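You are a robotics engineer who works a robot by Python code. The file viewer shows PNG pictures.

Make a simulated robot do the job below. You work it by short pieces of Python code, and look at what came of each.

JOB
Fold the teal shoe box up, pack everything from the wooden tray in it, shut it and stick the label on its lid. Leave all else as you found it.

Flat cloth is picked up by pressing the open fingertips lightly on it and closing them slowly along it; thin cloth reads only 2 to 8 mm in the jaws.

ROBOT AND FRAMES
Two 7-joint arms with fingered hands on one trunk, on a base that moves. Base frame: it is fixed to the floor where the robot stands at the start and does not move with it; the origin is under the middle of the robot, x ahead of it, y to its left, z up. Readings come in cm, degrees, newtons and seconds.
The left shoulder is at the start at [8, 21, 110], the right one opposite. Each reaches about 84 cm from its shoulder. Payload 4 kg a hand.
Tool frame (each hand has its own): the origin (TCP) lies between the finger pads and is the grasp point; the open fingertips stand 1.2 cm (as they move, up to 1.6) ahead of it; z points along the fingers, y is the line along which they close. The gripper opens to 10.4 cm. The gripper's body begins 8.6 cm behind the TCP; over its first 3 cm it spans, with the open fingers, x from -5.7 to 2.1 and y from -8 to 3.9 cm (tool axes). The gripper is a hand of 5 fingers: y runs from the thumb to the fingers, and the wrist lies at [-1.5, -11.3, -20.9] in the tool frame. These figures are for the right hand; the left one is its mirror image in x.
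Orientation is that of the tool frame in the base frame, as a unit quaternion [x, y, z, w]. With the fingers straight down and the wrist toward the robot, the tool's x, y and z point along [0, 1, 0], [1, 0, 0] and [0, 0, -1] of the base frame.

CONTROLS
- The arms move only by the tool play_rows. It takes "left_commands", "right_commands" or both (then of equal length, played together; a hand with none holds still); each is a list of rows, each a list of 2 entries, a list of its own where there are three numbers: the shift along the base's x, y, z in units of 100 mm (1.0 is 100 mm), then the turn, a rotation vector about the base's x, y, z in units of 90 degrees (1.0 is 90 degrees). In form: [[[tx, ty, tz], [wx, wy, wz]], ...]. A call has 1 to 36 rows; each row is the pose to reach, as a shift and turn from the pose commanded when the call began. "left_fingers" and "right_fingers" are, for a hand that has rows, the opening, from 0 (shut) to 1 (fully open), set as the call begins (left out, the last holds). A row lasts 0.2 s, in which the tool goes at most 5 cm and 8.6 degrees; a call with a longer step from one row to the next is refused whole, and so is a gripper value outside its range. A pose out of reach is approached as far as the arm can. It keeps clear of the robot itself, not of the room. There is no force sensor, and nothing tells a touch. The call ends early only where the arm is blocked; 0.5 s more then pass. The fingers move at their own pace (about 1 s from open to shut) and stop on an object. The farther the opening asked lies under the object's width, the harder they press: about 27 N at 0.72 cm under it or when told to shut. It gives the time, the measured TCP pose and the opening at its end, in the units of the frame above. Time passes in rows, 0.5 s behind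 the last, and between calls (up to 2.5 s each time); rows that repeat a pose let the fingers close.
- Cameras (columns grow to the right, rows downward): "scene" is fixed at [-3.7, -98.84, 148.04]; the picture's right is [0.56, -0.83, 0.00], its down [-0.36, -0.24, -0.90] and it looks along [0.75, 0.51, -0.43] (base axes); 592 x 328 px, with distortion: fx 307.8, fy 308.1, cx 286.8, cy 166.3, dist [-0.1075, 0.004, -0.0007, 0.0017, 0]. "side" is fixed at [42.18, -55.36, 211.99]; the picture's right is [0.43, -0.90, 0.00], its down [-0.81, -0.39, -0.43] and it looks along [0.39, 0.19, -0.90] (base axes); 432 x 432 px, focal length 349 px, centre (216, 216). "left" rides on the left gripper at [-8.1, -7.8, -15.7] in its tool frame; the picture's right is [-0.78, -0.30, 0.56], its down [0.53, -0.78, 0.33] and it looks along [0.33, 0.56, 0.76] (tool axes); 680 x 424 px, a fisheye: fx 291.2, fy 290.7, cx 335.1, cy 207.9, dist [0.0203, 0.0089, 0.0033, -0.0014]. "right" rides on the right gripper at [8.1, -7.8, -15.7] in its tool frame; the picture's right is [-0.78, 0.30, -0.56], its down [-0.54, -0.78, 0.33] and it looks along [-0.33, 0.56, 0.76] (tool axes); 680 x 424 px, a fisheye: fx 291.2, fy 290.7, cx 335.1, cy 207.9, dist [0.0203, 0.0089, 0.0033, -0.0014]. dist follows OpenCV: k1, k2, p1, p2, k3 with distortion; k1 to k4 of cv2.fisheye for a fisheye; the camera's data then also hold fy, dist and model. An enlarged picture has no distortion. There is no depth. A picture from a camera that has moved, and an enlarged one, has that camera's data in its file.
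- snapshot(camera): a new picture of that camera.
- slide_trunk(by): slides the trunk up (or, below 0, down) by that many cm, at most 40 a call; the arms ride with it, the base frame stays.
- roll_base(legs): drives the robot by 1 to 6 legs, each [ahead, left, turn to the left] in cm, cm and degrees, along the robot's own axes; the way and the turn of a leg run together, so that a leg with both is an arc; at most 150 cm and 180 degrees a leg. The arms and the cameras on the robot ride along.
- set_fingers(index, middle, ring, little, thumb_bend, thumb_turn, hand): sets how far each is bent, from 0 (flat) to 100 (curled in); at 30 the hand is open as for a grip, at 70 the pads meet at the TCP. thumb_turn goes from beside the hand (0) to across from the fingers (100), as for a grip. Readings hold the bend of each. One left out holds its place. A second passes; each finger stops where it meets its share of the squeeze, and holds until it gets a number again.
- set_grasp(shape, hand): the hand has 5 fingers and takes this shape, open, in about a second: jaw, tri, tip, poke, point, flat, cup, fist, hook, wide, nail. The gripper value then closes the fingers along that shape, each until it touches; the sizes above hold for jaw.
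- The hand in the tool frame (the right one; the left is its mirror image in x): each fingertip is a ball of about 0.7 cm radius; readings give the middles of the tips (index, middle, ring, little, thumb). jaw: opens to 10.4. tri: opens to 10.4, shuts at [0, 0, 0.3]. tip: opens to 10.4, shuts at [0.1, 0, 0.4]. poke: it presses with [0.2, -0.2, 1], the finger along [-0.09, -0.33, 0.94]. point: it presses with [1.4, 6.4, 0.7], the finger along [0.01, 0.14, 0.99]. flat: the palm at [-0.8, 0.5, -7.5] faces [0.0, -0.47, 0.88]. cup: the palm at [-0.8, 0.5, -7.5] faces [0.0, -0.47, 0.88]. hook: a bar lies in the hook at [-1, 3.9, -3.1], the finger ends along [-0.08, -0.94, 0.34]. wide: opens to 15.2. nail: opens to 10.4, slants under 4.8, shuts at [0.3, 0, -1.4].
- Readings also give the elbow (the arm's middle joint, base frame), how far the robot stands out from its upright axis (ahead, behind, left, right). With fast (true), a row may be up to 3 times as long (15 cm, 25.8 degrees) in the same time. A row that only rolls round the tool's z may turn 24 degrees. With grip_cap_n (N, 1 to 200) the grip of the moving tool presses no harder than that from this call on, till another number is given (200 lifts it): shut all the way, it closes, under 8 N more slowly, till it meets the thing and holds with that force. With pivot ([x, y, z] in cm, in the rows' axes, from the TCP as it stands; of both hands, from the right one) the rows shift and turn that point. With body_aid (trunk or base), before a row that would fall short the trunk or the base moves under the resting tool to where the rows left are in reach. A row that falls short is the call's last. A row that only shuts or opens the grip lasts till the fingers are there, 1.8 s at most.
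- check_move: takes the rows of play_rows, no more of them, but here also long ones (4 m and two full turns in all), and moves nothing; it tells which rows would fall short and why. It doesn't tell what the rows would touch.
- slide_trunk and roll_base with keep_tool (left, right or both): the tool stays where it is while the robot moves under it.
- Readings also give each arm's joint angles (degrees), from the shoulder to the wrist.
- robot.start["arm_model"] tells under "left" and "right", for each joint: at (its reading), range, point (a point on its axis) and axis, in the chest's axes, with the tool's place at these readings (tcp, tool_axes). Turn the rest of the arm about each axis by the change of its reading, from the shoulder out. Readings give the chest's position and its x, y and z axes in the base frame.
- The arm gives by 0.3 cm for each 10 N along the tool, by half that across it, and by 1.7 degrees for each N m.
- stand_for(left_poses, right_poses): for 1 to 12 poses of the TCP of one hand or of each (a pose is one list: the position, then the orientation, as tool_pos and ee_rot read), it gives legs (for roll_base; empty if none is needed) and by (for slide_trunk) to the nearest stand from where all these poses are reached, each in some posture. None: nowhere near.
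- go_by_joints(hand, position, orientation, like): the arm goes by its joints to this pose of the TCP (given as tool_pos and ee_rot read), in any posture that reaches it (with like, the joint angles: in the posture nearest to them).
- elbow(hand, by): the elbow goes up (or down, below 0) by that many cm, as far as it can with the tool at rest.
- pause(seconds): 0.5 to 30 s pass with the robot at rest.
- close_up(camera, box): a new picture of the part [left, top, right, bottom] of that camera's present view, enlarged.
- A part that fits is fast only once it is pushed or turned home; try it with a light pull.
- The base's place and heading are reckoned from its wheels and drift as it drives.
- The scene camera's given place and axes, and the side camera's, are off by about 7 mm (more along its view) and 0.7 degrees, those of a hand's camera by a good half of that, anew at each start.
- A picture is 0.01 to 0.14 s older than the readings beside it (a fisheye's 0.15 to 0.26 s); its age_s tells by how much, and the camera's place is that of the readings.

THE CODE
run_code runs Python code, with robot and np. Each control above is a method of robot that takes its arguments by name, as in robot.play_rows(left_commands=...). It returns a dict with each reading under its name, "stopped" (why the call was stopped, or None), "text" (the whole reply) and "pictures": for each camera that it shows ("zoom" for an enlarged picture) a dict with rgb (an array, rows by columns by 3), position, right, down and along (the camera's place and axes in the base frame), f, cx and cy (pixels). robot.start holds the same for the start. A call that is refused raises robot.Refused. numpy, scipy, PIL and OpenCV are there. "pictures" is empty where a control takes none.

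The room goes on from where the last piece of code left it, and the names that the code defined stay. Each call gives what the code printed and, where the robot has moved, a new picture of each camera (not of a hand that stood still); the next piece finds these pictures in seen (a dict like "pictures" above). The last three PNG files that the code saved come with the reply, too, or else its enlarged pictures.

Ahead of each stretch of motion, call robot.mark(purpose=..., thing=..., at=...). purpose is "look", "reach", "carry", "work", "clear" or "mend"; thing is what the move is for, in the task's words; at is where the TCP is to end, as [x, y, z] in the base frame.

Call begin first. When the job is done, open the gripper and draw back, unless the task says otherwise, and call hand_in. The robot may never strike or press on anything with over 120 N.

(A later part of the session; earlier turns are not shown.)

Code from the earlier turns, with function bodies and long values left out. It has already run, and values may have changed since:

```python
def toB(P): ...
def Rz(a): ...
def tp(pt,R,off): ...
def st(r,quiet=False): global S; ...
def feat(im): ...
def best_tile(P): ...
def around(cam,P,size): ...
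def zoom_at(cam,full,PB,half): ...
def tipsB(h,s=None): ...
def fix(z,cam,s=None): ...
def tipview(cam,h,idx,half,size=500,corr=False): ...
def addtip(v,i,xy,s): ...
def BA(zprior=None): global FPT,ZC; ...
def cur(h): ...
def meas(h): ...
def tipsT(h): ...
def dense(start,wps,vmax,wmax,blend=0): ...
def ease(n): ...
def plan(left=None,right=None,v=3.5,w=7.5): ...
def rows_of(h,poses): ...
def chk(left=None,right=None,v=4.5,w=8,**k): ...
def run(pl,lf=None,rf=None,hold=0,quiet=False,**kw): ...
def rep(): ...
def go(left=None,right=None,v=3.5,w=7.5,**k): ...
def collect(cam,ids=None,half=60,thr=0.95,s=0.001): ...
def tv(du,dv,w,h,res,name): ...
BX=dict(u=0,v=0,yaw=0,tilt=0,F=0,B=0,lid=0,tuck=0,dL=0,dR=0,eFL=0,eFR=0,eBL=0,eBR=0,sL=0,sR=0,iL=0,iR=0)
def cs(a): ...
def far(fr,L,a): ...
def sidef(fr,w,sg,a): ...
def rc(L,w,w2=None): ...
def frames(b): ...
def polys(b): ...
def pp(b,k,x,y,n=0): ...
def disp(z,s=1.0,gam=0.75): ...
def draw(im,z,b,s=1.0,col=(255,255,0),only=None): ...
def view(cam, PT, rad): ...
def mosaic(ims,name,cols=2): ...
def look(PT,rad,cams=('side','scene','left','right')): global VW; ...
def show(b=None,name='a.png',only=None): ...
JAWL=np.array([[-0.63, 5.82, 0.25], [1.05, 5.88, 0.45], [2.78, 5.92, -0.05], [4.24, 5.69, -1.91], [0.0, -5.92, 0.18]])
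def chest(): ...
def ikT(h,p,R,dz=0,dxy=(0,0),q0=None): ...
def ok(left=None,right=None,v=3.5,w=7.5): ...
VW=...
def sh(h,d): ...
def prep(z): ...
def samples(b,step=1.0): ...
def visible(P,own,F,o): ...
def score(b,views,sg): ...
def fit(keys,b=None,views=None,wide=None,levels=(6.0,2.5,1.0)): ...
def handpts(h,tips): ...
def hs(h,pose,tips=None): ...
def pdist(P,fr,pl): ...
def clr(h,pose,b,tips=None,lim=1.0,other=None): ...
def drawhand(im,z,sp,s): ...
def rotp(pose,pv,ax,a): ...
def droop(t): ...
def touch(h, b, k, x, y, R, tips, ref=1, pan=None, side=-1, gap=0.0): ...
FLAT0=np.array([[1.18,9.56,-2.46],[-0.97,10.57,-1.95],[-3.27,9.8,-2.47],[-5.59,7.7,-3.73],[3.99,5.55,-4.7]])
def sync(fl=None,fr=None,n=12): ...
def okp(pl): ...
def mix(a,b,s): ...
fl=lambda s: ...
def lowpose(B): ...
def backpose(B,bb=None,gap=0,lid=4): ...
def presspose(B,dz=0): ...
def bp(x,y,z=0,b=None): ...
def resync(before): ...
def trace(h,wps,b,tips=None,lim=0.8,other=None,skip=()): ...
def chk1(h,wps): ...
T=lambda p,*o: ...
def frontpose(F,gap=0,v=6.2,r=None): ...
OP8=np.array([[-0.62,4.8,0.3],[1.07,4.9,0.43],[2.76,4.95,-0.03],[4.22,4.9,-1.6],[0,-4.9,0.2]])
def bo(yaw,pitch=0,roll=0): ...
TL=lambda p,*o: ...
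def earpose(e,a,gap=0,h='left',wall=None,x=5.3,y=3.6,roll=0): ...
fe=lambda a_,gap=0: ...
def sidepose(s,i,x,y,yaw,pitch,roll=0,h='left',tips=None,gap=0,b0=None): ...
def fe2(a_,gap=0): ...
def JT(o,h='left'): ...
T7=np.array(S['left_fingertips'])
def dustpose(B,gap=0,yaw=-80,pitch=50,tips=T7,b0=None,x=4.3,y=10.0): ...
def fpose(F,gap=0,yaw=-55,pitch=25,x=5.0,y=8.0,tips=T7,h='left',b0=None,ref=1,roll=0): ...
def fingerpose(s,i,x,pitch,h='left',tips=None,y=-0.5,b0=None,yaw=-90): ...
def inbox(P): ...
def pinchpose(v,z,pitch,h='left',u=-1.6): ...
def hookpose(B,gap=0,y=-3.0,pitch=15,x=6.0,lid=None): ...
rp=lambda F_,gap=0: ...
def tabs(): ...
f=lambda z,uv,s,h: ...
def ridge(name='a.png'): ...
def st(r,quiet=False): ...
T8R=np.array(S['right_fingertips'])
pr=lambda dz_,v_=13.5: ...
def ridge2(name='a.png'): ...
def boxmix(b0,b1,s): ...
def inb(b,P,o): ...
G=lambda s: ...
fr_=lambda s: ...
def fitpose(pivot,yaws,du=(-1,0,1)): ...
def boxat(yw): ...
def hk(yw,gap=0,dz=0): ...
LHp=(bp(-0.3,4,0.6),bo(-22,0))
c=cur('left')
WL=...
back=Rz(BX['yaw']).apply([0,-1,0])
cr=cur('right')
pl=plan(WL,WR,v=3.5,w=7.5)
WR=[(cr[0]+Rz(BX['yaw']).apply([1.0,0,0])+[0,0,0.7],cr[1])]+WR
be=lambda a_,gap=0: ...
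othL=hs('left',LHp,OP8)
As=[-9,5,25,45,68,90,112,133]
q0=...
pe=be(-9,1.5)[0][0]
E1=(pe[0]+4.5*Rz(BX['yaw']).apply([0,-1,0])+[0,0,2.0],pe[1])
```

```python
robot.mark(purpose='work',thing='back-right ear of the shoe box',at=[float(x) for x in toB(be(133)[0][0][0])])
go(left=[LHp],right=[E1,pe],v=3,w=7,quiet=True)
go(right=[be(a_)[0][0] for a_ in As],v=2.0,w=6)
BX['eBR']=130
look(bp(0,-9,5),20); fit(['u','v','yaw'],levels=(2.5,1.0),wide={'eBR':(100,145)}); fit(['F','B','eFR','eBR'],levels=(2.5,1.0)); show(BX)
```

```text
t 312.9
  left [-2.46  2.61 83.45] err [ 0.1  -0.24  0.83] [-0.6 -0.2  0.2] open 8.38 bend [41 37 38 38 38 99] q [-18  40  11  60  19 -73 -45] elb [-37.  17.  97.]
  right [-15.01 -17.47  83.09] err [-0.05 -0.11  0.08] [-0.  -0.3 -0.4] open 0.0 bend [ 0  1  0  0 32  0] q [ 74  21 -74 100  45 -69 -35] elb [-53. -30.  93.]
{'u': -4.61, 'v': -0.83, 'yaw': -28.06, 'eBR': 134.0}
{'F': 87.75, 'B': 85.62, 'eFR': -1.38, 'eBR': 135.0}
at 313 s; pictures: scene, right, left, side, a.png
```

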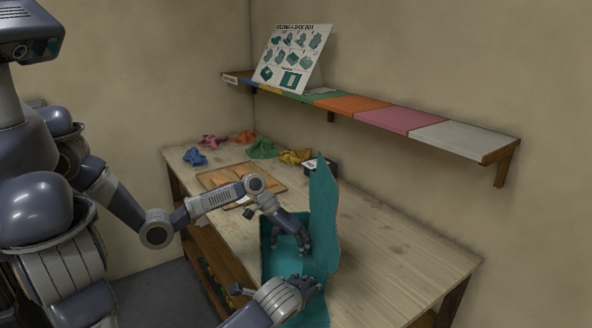

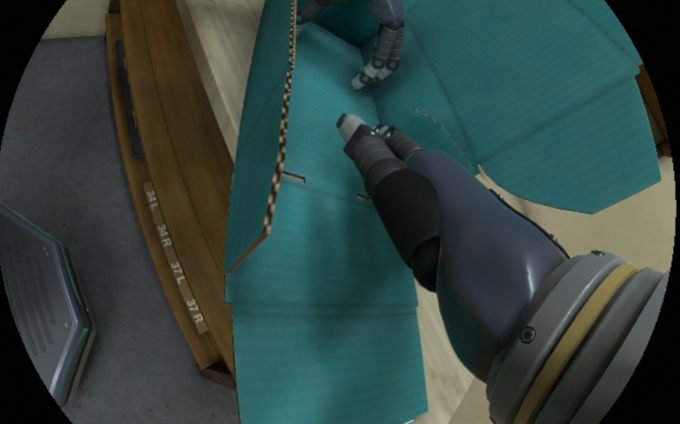

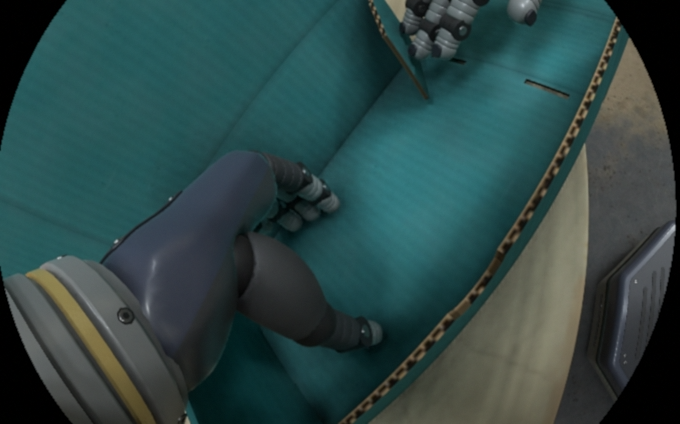

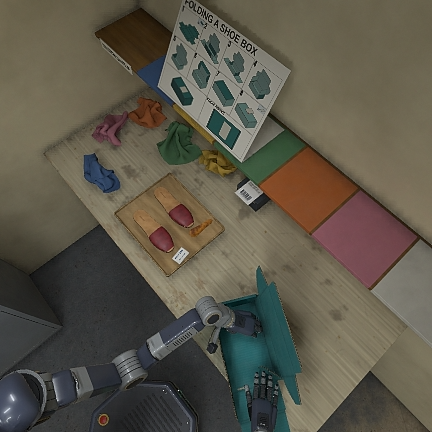

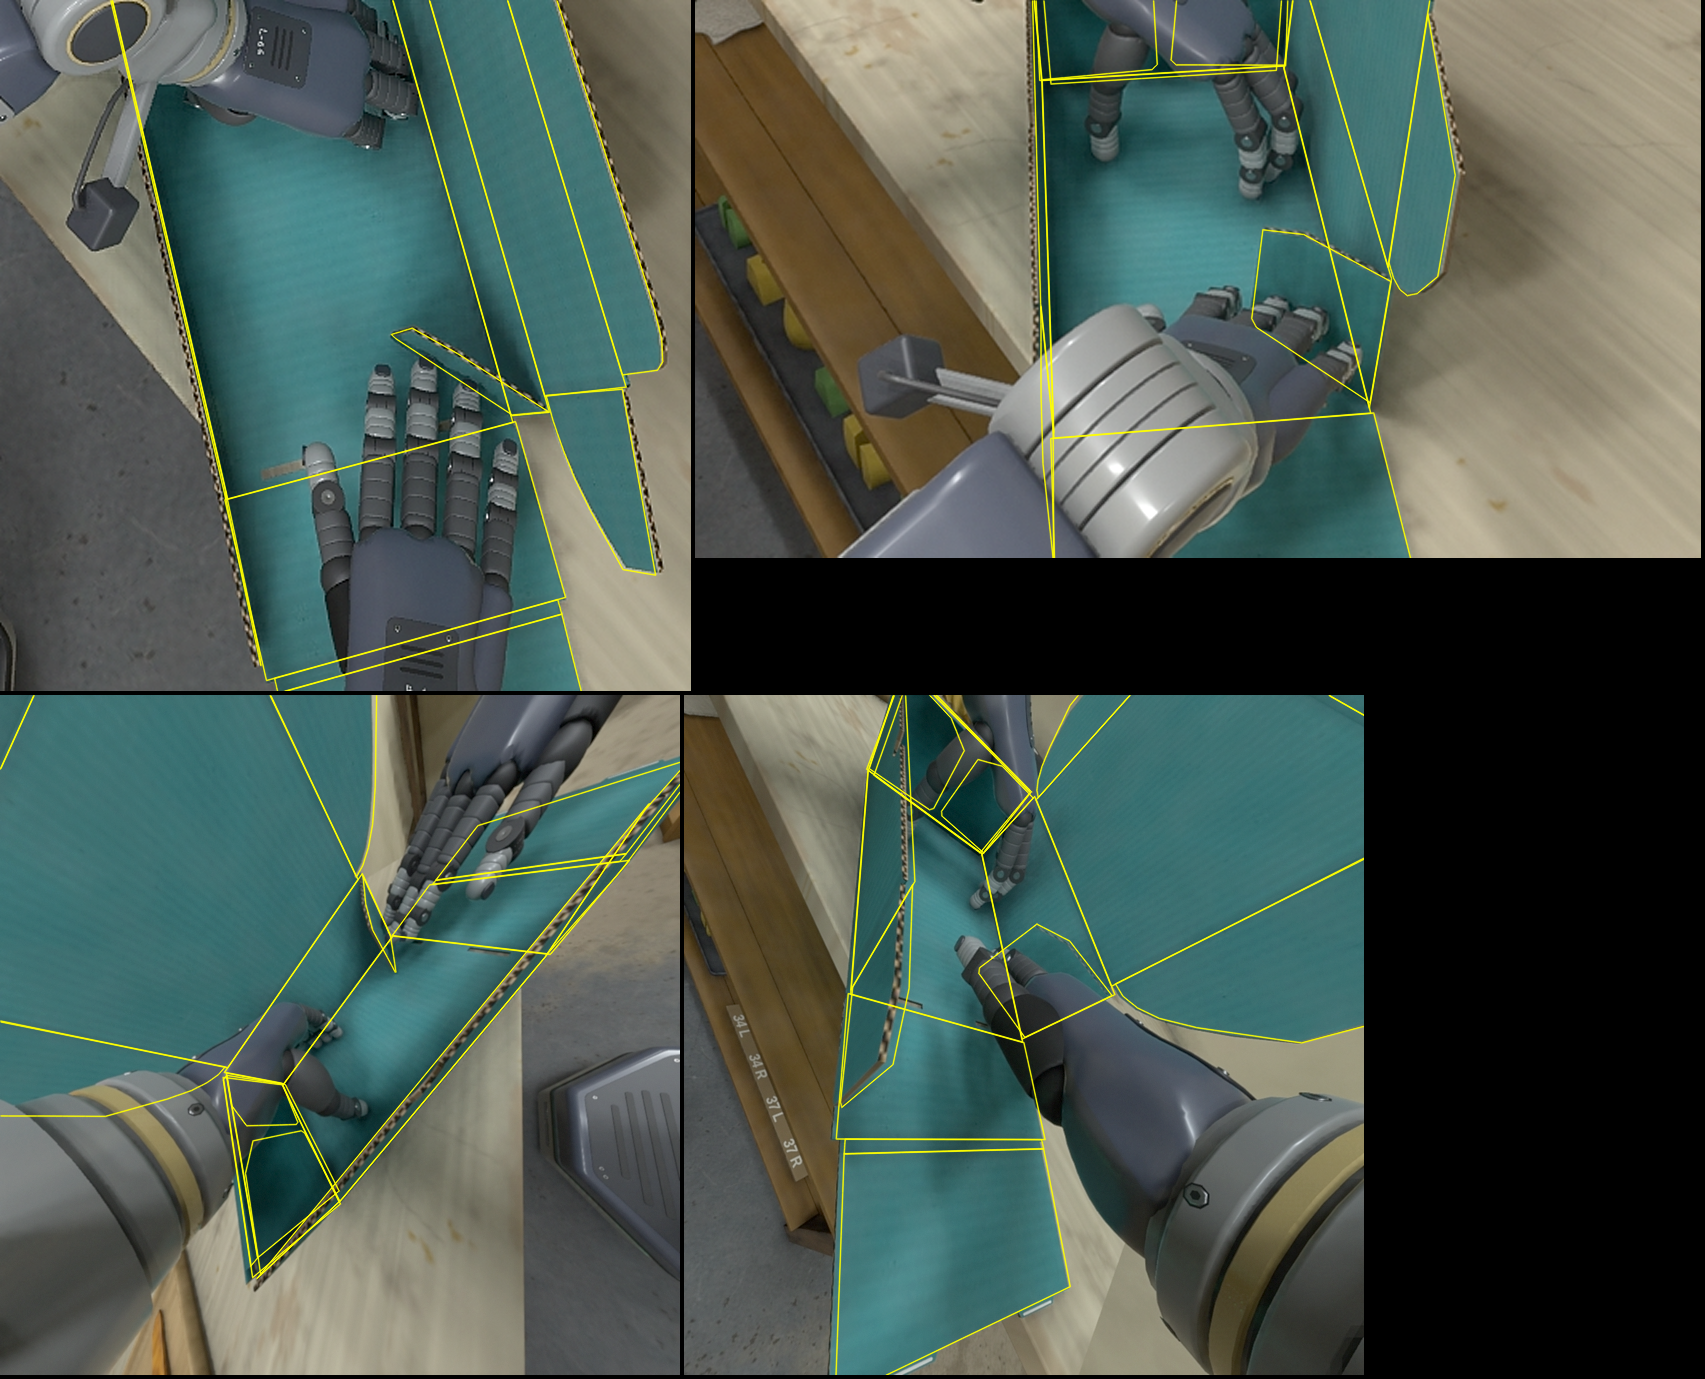

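```python
st(robot.pause(seconds=24),True)
BR={**BX,'eBR':82}
def fr_e(a_,gap=0):
    b={**BR,'eFR':a_}; yw=np.interp(a_,[-10,40,90,135],[45,58,82,98]); roll=np.interp(a_,[40,110],[0,35])
    return touch('right',b,'eFR',np.interp(a_,[60,133],[5.3,5.6]),np.interp(a_,[0,60,133],[3.2,3.2,3.4]),bo(yw,6,-roll),FLAT0,ref=1,pan=['eFR'],gap=gap),b
TR=lambda p,*o: tp(p,bo(*o),FLAT0[1])
W0=[be(110)[0][0],be(82)[0][0],be(66,1.0)[0][0],TR(bp(-1,-25,5.5),78,6),TR(bp(-10.5,-25.5,4.5),58,6),fr_e(-1,1.5)[0][0]]
As=[0,20,42,66,90,112,134]
q0=None
for a_ in As:
    (pose,nm),b=fr_e(a_); q,e1,mg,pts=ikT('right',*pose,q0=q0); q0=q
    print(a_,nm,pose[0].round(1),round(e1,1),round(mg),'|',clr('right',pose,b,FLAT0,1.2,othL))
print(trace('right',W0,BR,FLAT0,1.0,skip=('eBR',)), ok(right=W0+[fr_e(a_)[0][0] for a_ in As]))
```

```text
0 ringT [-32.4 -15.4  82.2] 0.0 17 | eFR:ringT -0.0o
20 ringT [-30.  -17.7  82.3] 0.0 21 | eFR:ringT 0.0o
42 midT [-27.  -19.   82.4] 0.0 26 | eFR:midT -0.0o
66 midT [-23.3 -20.6  82.3] 0.0 31 | eFR:midT 0.0o
90 midT [-19.5 -21.   82.4] 0.0 35 | eFR:midT -0.0o, eBR:ringT 1.0o
112 midT [-16.8 -20.1  82.6] 0.0 39 | eFR:midT -0.0o, eBR:litT 0.2o
134 indT [-15.2 -18.7  82.7] 0.0 43 | eFR:indT -0.0o, eBR:litD 0.4i
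True True
at 337 s; pictures: scene, side
```

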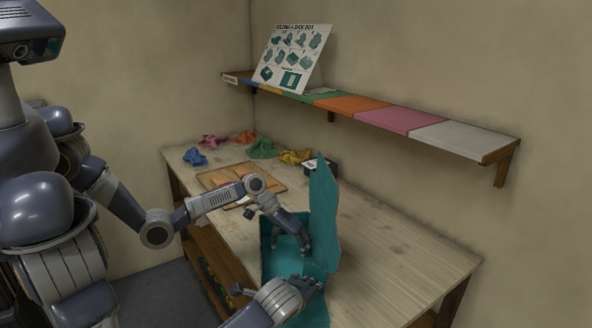

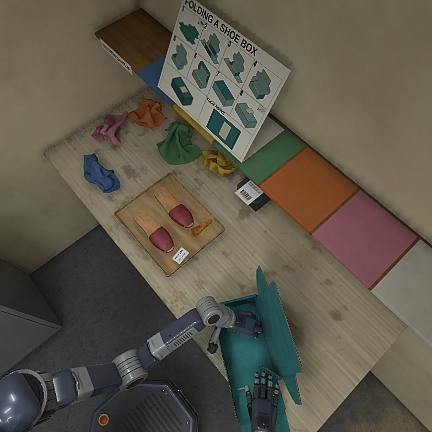

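```python
def fr_e(a_,gap=0):
    b={**BR,'eFR':a_}; yw=np.interp(a_,[-10,40,90,135],[48,58,82,98]); roll=np.interp(a_,[40,110],[0,45])
    return touch('right',b,'eFR',np.interp(a_,[60,133],[5.3,5.6]),np.interp(a_,[0,60,133],[3.2,3.2,3.5]),bo(yw,6,-roll),FLAT0,ref=1,pan=['eFR'],gap=gap),b
for a_ in (90,112,123,134):
    (pose,nm),b=fr_e(a_); print(a_,clr('right',pose,b,FLAT0,1.2,othL))
W0[-1]=fr_e(-1,1.5)[0][0]; W1=[fr_e(a_)[0][0] for a_ in As]
if ok(right=W0+W1):
    robot.mark(purpose='reach',thing='front-right ear of the shoe box',at=[float(x) for x in toB(W0[-1][0])])
    go(right=W0,v=3,w=7,quiet=True)
    robot.mark(purpose='work',thing='front-right ear of the shoe box',at=[float(x) for x in toB(W1[-1][0])])
    go(right=W1,v=2.0,w=6)
    BX.update(eBR=82,eFR=132)
    look(bp(0,-9,5),20); fit(['u','v','yaw'],levels=(2.5,1.0),wide={'eBR':(60,100),'eFR':(100,145)}); fit(['F','B','eFR','eBR'],levels=(2.5,1.0)); show(BX)
```

```text
90 eFR:midT 0.0o
112 eFR:midT -0.0o, eBR:litT 0.9o, sR:thT 0.7i
123 eFR:midT 0.0o, eBR:litT 0.9i, sR:thT 0.8i
134 eFR:indT -0.0o, sR:thT 0.8i
t 346.0
  left [-2.38  2.71 83.31] err [ 0.18 -0.14  0.69] [-0.5 -0.3  0.2] open 8.1 bend [38 38 38 38 39 99] q [-18  41  11  60  19 -73 -45] elb [-37.  17.  97.]
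  right [-14.62 -18.92  83.01] err [ 0.09 -0.1   0.04] [ 0.   0.3 -0.1] open 0.0 bend [ 0  0  0  0 32  0] q [  76  -11  -49  105   44  -69 -122] elb [-57. -13.  92.]
{'u': -4.67, 'v': -0.77, 'yaw': -27.75, 'eBR': 82.0, 'eFR': 138.0}
{'F': 87.75, 'B': 85.5, 'eFR': 137.5, 'eBR': 82.88}
at 346 s; pictures: scene, right, side, a.png
```

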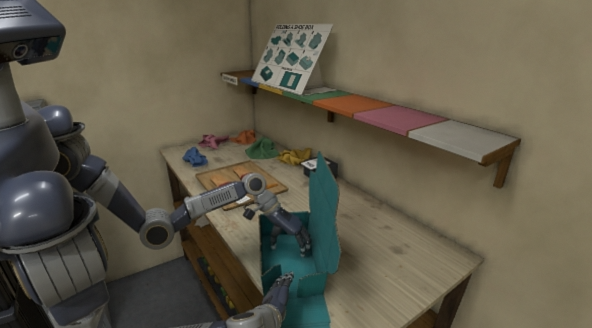

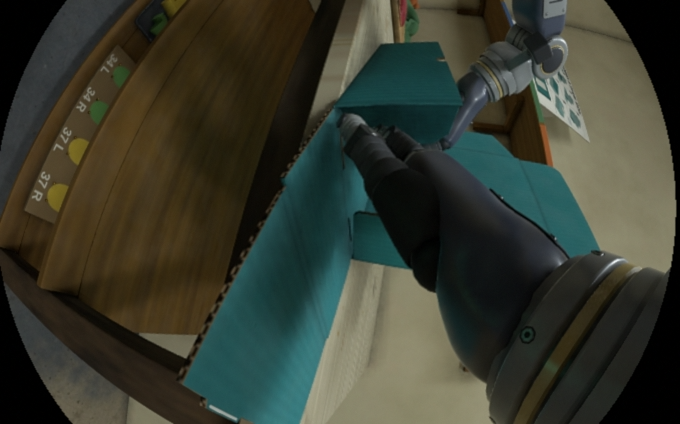

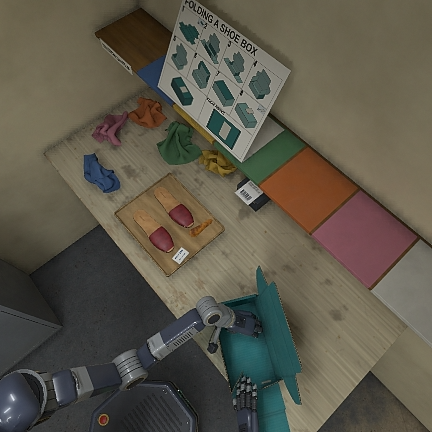

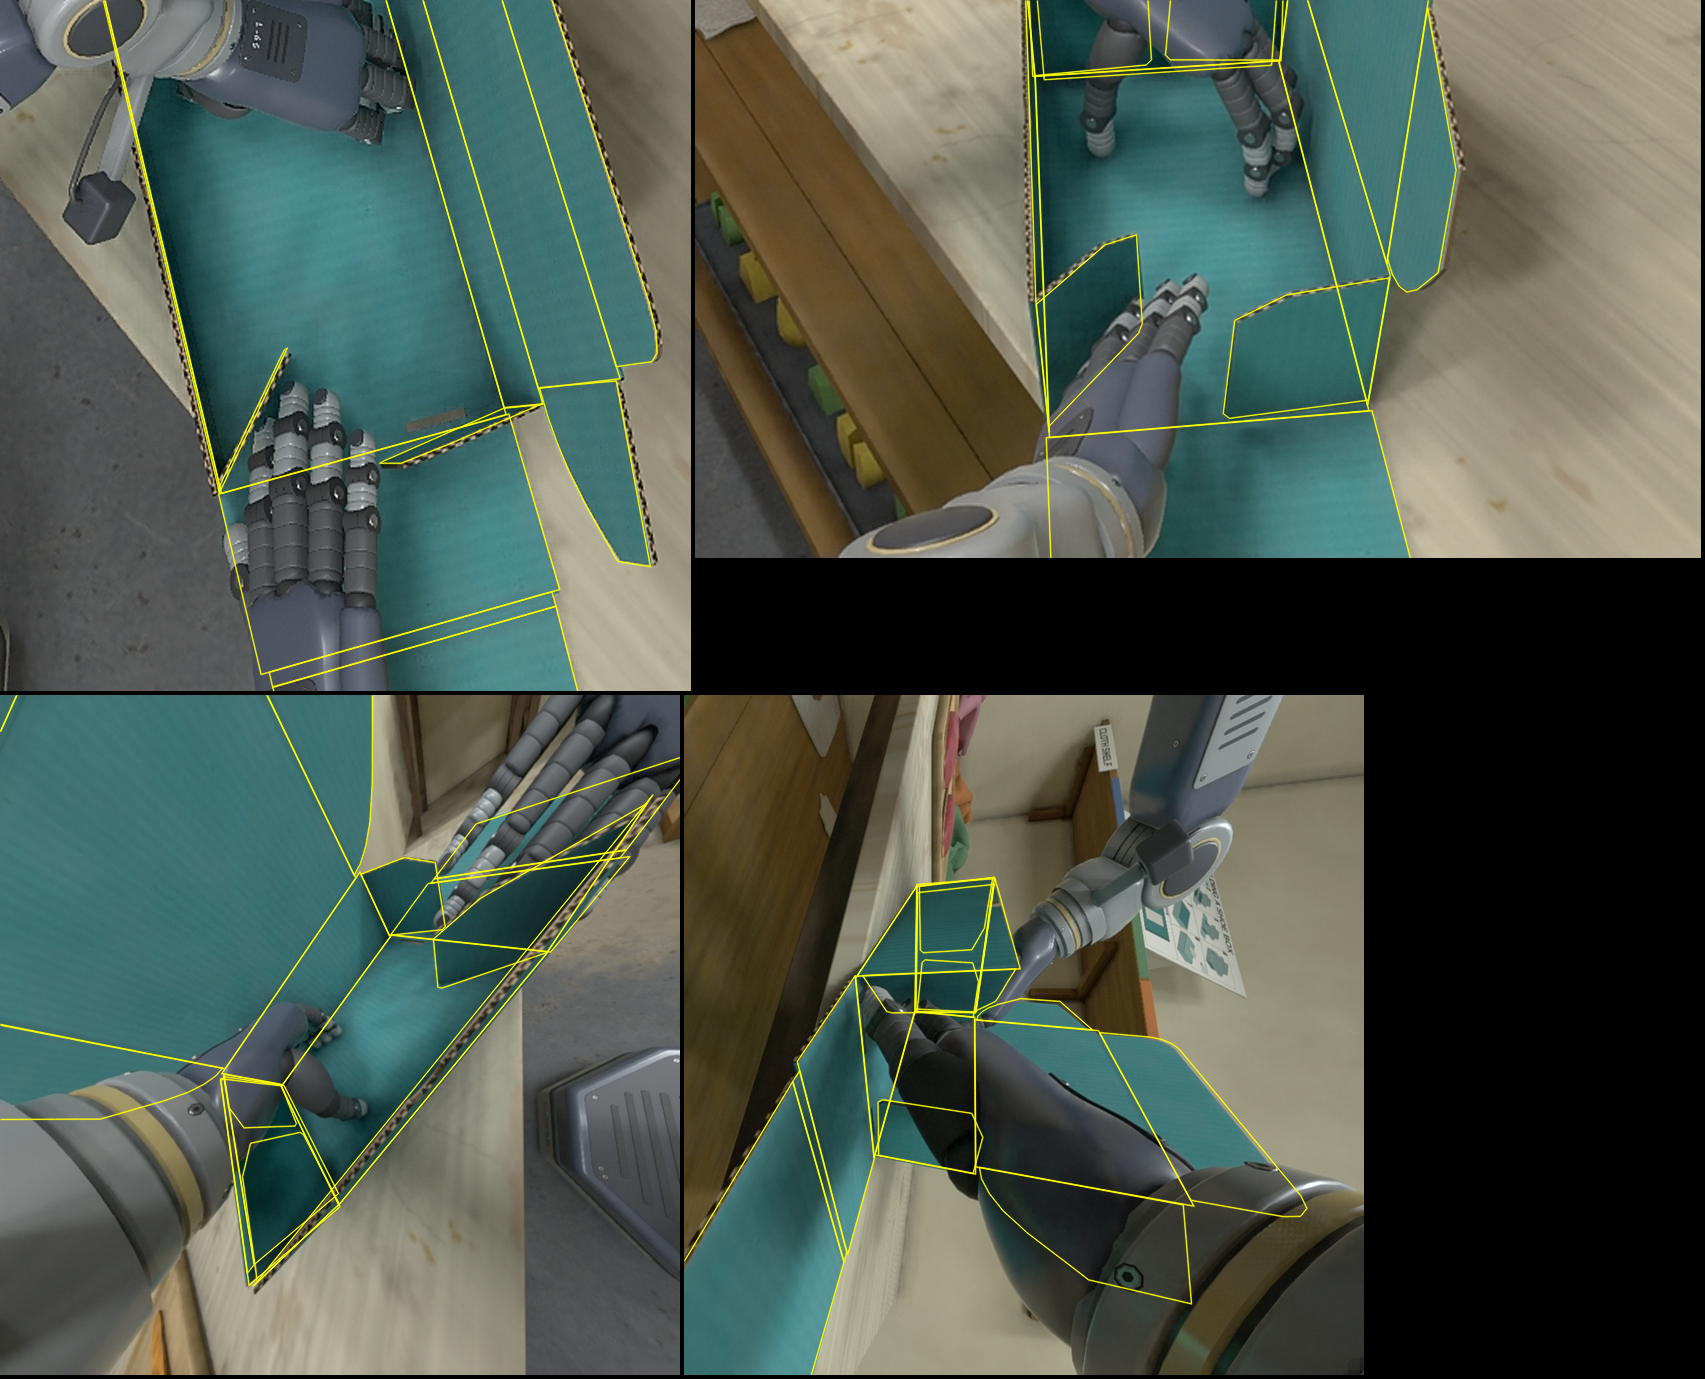

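```python
st(robot.pause(seconds=22),True)
T7R=T7*[-1,1,1]
BR={**BX,'eFR':83}; B1={**BX,'eFR':89,'eBR':89}
KS=[(0,0,4.0,-5.3,-58,45),(12,0,4.3,-5.0,-61,42),(25,0,4.7,-4.4,-65,38),(45,0,5.5,-3.5,-72,30),(60,0,5.8,-2.6,-78,24),(75,0,6.1,-1.7,-85,19),(88,3,6.5,-.8,-90,15)]
U0=sidepose(*KS[0],gap=1.3,tips=T7R,h='right',b0=BR)[0][0]
fwd=Rz(BX['yaw']+58).apply([1,0,0])
U1=(U0[0]-8.5*fwd+[0,0,0.5],U0[1]); U2=(U0[0]-11*fwd+[0,0,11],bo(68,25))
W0=[fr_e(110)[0][0],fr_e(84)[0][0],fr_e(68,1.0)[0][0],TR(bp(-6.5,-24,5.5),70,14,-5),U2]
print('max u under flap',max(float((P[:,0]+r)[P[:,2]<81].max()) for N,P,r in [hs('right',q_,T7R) for q_ in (U0,)]),U0[0],U2[0])
print(trace('right',W0,BR,FLAT0,0.8,skip=('eFR',)), clr('right',U2,BR,JAWL*[-1,1,1],3))
if ok(right=W0+[U1,U0]+[sidepose(*k,tips=T7R,b0=B1,h='right')[0][0] for k in KS]):
    robot.mark(purpose='reach',thing='right side wall of the shoe box',at=[float(x) for x in toB(U0[0])])
    go(right=W0,v=3.0,w=7,quiet=True)
    st(robot.set_grasp(shape='jaw',hand='right'))
    BX['eFR']=83
    look(bp(0,-9,5),22); fit(['u','v','yaw'],levels=(2.5,1.0),wide={'eBR':(60,100),'eFR':(60,100)}); fit(['F','B','eFR','eBR'],levels=(2.5,1.0)); show(BX)
```

```text
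max u under flap -20.602320887889224 [-25.41 -23.16  72.55] [-34.91 -28.7   83.55]
   r 0 / 17 sR:thT 0.8i
   r 1 / 17 sR:thT 0.7i
True 
t 372.0 stopped: None
  left T [-2.4   2.72 83.31] open 8.1 jaw q [-18  41  11  60  19 -73 -45] elb [-37.  17.  97.]
  right T [-34.8  -28.81  83.66] open 9.76 jaw q [  65   -8   11  106   64 -116  -94] elb [-57. -14.  92.]
{'u': -4.7, 'v': -0.77, 'yaw': -27.88, 'eBR': 82.0, 'eFR': 80.0}
{'F': 87.5, 'B': 85.25, 'eFR': 80.38, 'eBR': 82.5}
at 372 s; pictures: scene, right, side, a.png
```

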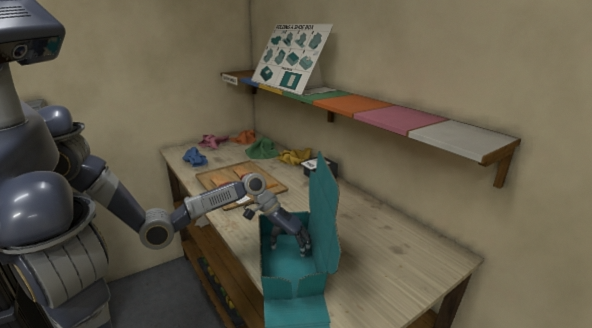

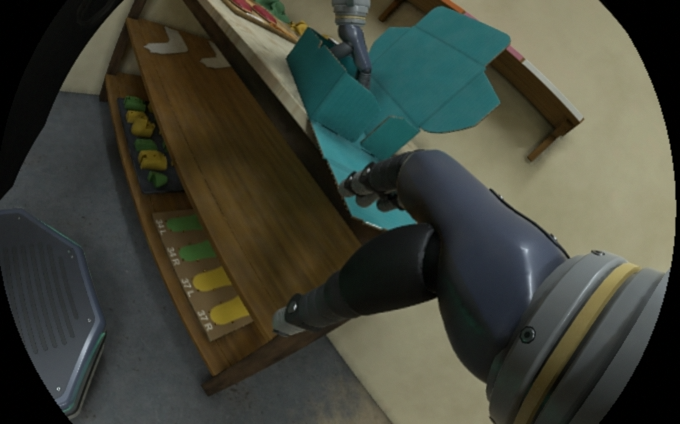

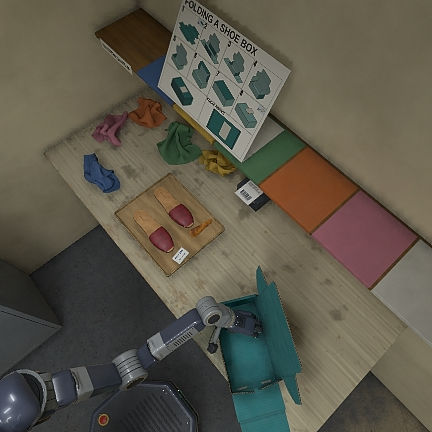

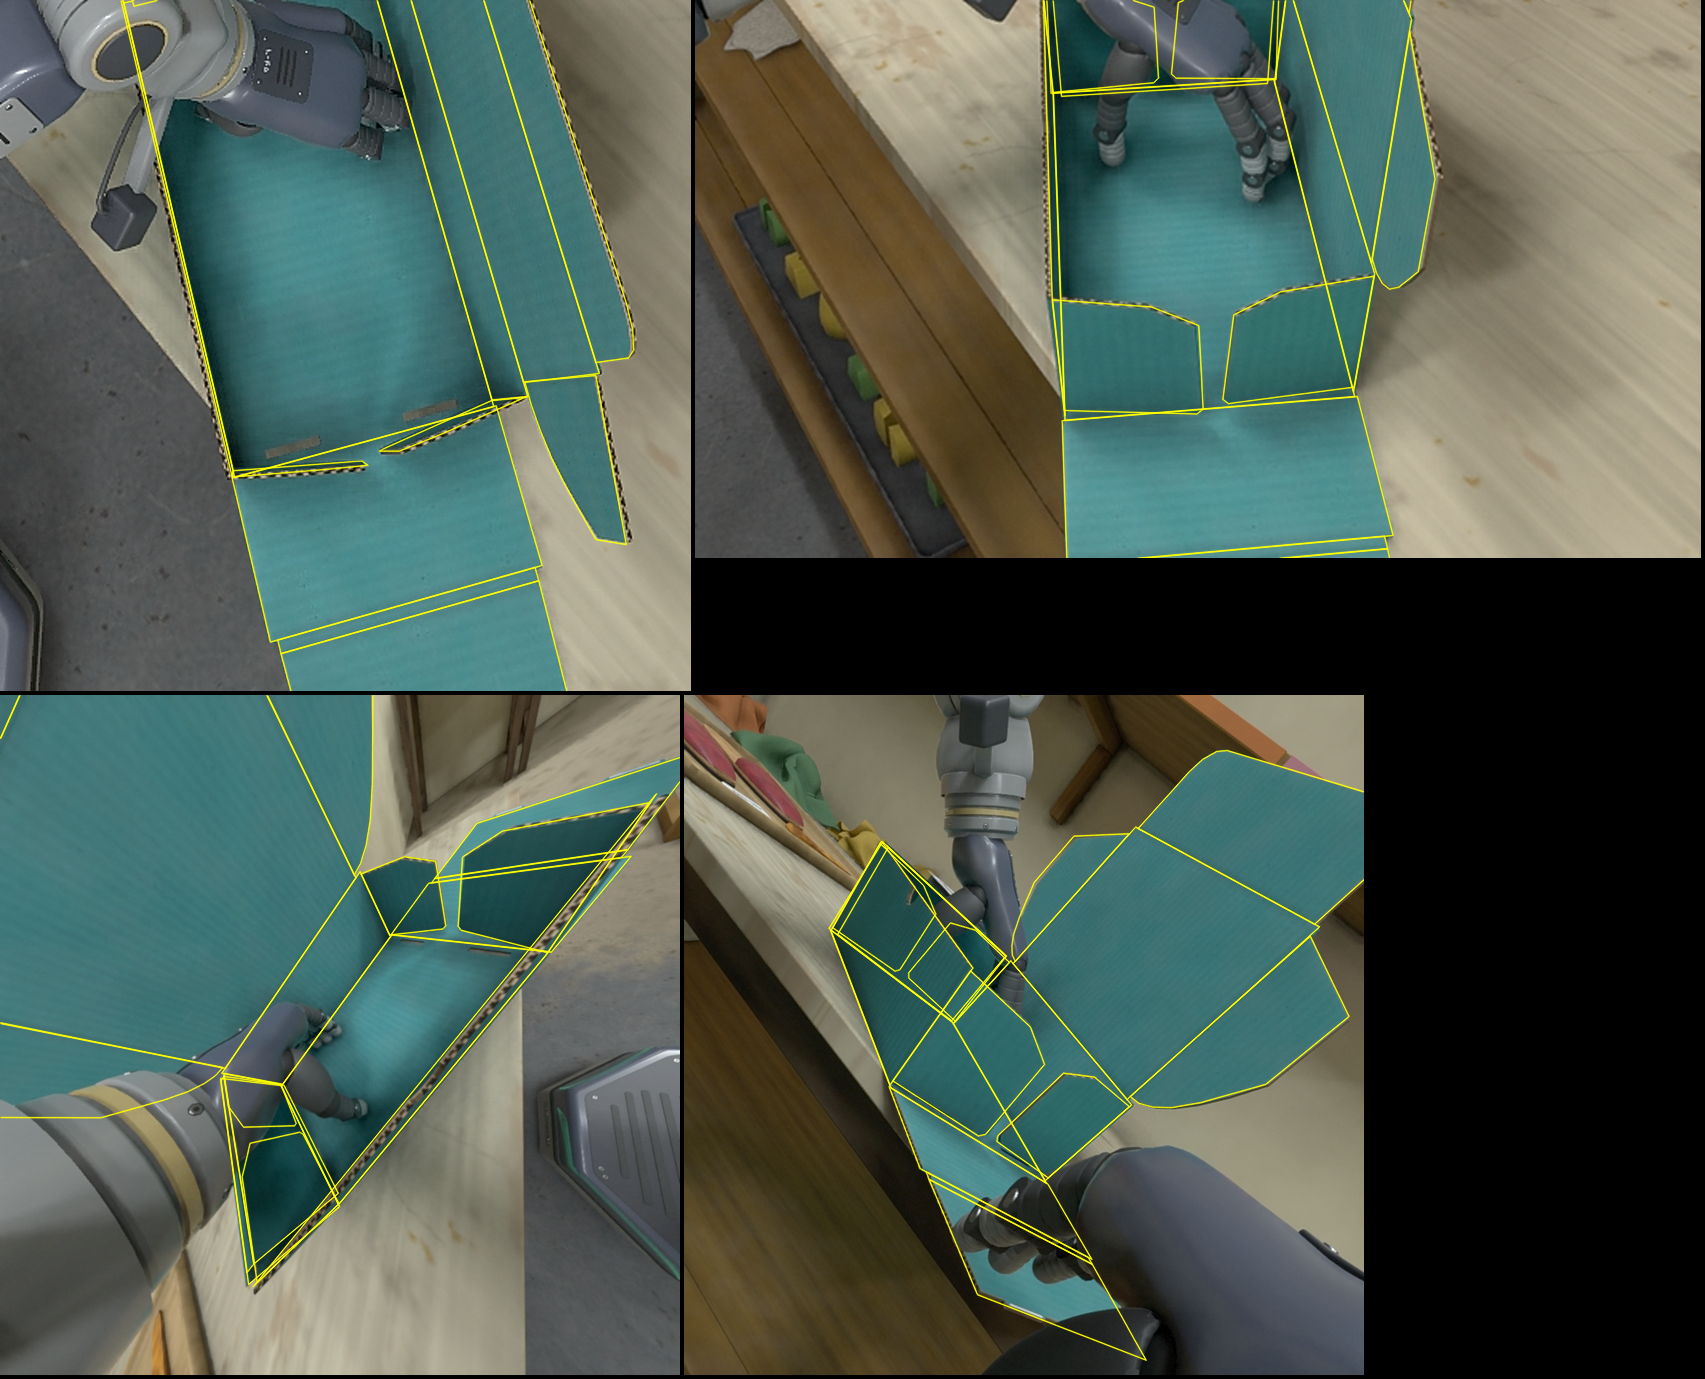

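```python
B1={**BX,'eFR':89,'eBR':89}
KS2=KS+[(89,22,6.5,-.6,-90,15),(90,45,6.3,-.5,-90,16),(89,66,6.2,-.5,-90,18)]
U0=sidepose(*KS[0],gap=1.3,tips=T7R,h='right')[0][0]; U1=(U0[0]-8.5*fwd+[0,0,0.5],U0[1])
Wa=[U1,U0]+[sidepose(*k,tips=T7R,b0=B1,h='right')[0][0] for k in KS]
Wb=[sidepose(*k,tips=T7R,b0=B1,h='right')[0][0] for k in KS2[len(KS):]]
print([sidepose(*k,tips=T7R,b0=B1,h='right')[0][1] for k in KS2], clr('right',Wb[-1],{**B1,'sR':89,'iR':66},T7R,1.5,othL))
if trace('right',Wa[:2],BX,T7R,1.0) and ok(right=Wa+Wb):
    robot.mark(purpose='work',thing='right side wall of the shoe box',at=[float(x) for x in toB(Wb[-1][0])])
    if go(right=Wa+Wb,v=2.4,w=7,rf=0.68):
        BX.update(sR=90,iR=62,eFR=90,eBR=90)
    look(bp(0,-10,7),20); fit(['u','v','yaw'],levels=(2.5,1.0)); fit(['sR','iR','F','B','eFR','eBR'],levels=(2.5,1.0)); show(BX)
```

```text
['midP', 'midP', 'midP', 'midP', 'midD', 'midD', 'midD', 'indT', 'indT', 'midT'] iR:midT 0.0o
t 378.0
  left [-2.39  2.71 83.31] err [ 0.17 -0.15  0.69] [-0.4 -0.4  0.2] open 8.1 bend [38 38 38 38 39 98] q [-18  40  11  60  19 -73 -45] elb [-37.  17.  97.]
  right [-12.14 -11.31  93.99] err [-0.12 -0.05  0.29] [ 0.2 -0.2  0. ] open 7.0 bend [43 43 42 43 43 99] q [ 28  27 -21  95  59 -90 -52] elb [-44. -26.  93.]
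{'u': -4.63, 'v': -0.62, 'yaw': -28.01}
{'sR': 90.88, 'iR': 58.0, 'F': 87.0, 'B': 85.25, 'eFR': 88.12, 'eBR': 86.12}
at 378 s; pictures: scene, right, side, a.png
```

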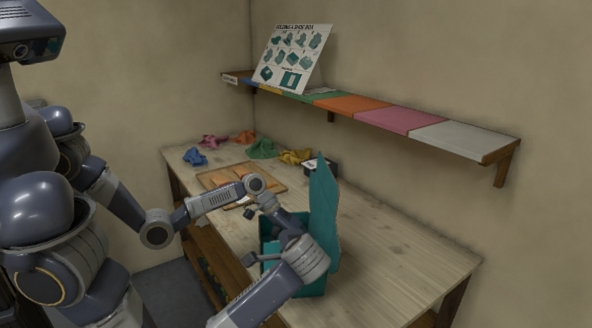

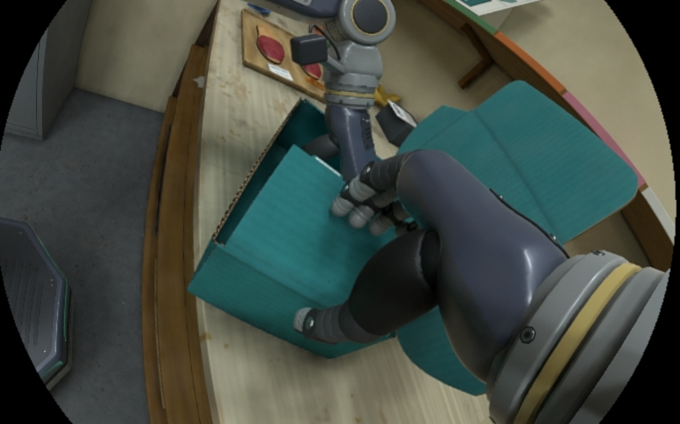

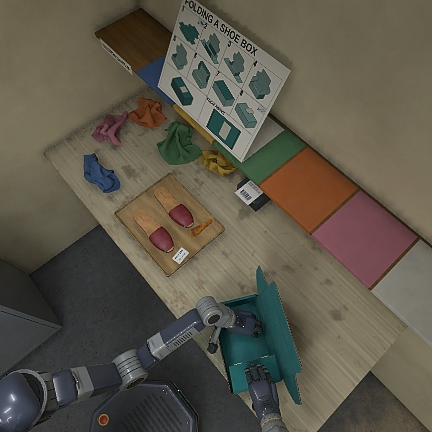

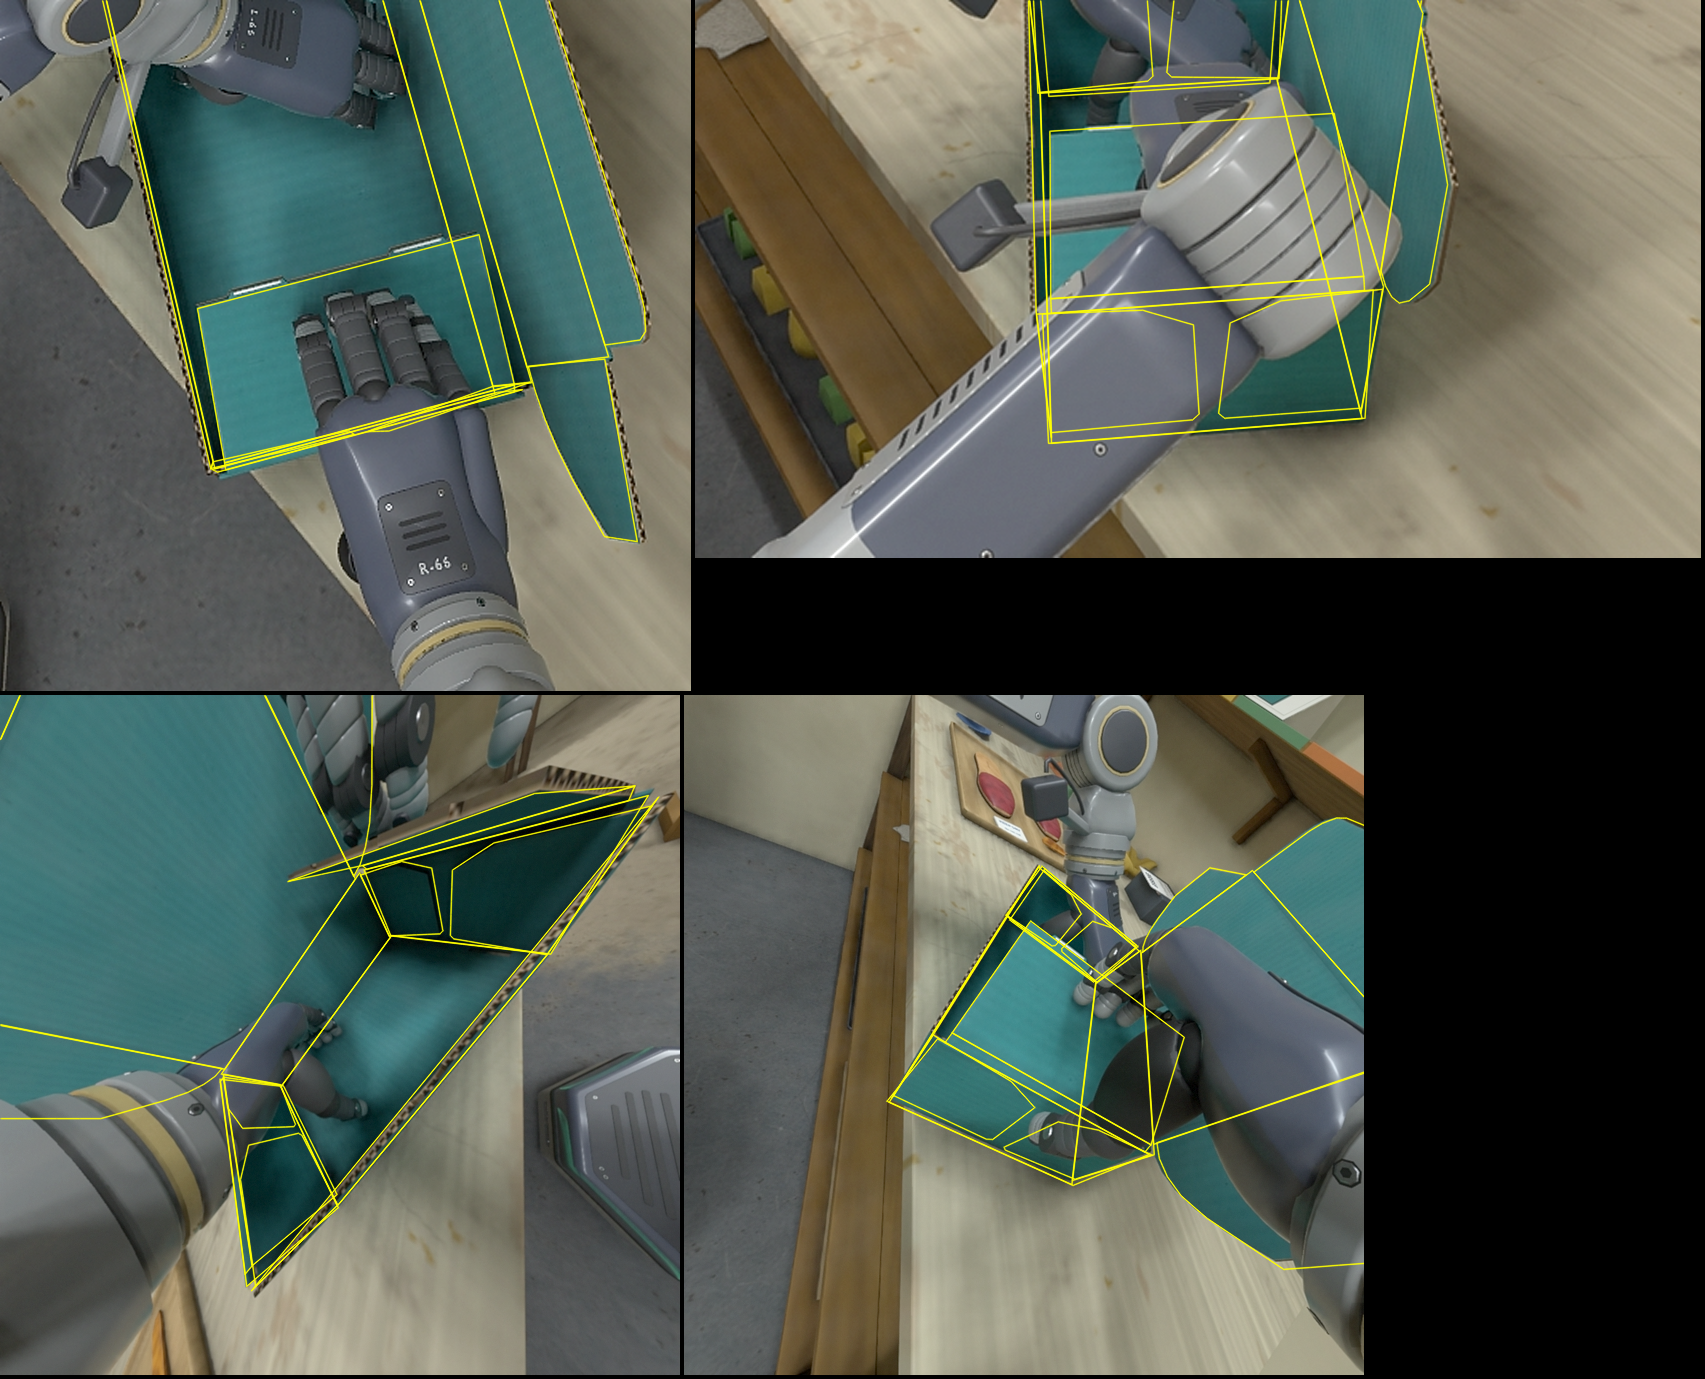

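```python
T7R=np.array(S['right_fingertips'])
KS=[(89,78,6.2,20,-0.2),(88,92,6.2,20,0.2),(88,104,6.2,19,0.6),(88,117,6.2,15,1.0)]
W=[]
for s_,i_,x_,pt,y_ in KS:
    pose,b=fingerpose(s_,i_,x_,pt,h='right',tips=T7R,b0=B1,y=y_); W.append(pose); print(clr('right',pose,b,T7R,1.0,othL))
if ok(right=W,v=1.5):
    robot.mark(purpose='work',thing='right inner wall of the shoe box',at=[float(x) for x in toB(bp(0,-13.7,3.0))])
    go(right=W,v=1.5,w=6,quiet=True)
    go(right=[pinchpose(12.3,5.4,7,'right',0.0)],v=1.2,w=5,rf=0.48)
    print(inbox(tipsT('right')).round(1))
    BX.update(sR=88,iR=138)
    look(bp(0,-11,5),16)
    best=sorted([(score({**BX,'sR':s,'iR':i},list(VW.values()),2.5),s,i) for s in range(76,100,2) for i in range(110,170,3)],reverse=True); BX.update(sR=best[0][1],iR=best[0][2])
    fit(['sR','iR','F','B'],levels=(2.5,1.0)); show(BX)
```

```text
sR:thT 0.8o, rR:thT 0.8o, iR:midT 0.0o
eFR:thT 0.9o, sR:thT 0.4o, rR:thD 0.9o, iR:midT 0.0o
eFR:thT 0.9o, sR:thT 0.4o, iR:midT 0.0o
sR:thT 0.9o, iR:midT 0.0o
t 380.3
  left [-2.39  2.73 83.31] err [ 0.17 -0.12  0.69] [-0.5 -0.3  0.2] open 8.1 bend [38 38 38 38 39 98] q [-18  40  11  60  19 -73 -45] elb [-37.  17.  97.]
  right [-10.33 -11.45  87.66] err [0.07 0.03 0.24] [ 0.2 -0.2 -0.1] open 5.86 bend [ 46  45  49  49  49 100] q [ 25  29 -25  86  50 -87 -54] elb [-43. -26.  94.]
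[[ -0.5  -8.5   5.8]
 [  1.2  -8.3   5.8]
 [  2.8  -8.6   6.1]
 [  4.3  -8.6   7.3]
 [ -0.1 -15.5   4.9]]
{'sR': 89.0, 'iR': 127.62, 'F': 87.38, 'B': 85.25}
at 380 s; pictures: scene, right, side, a.png
```

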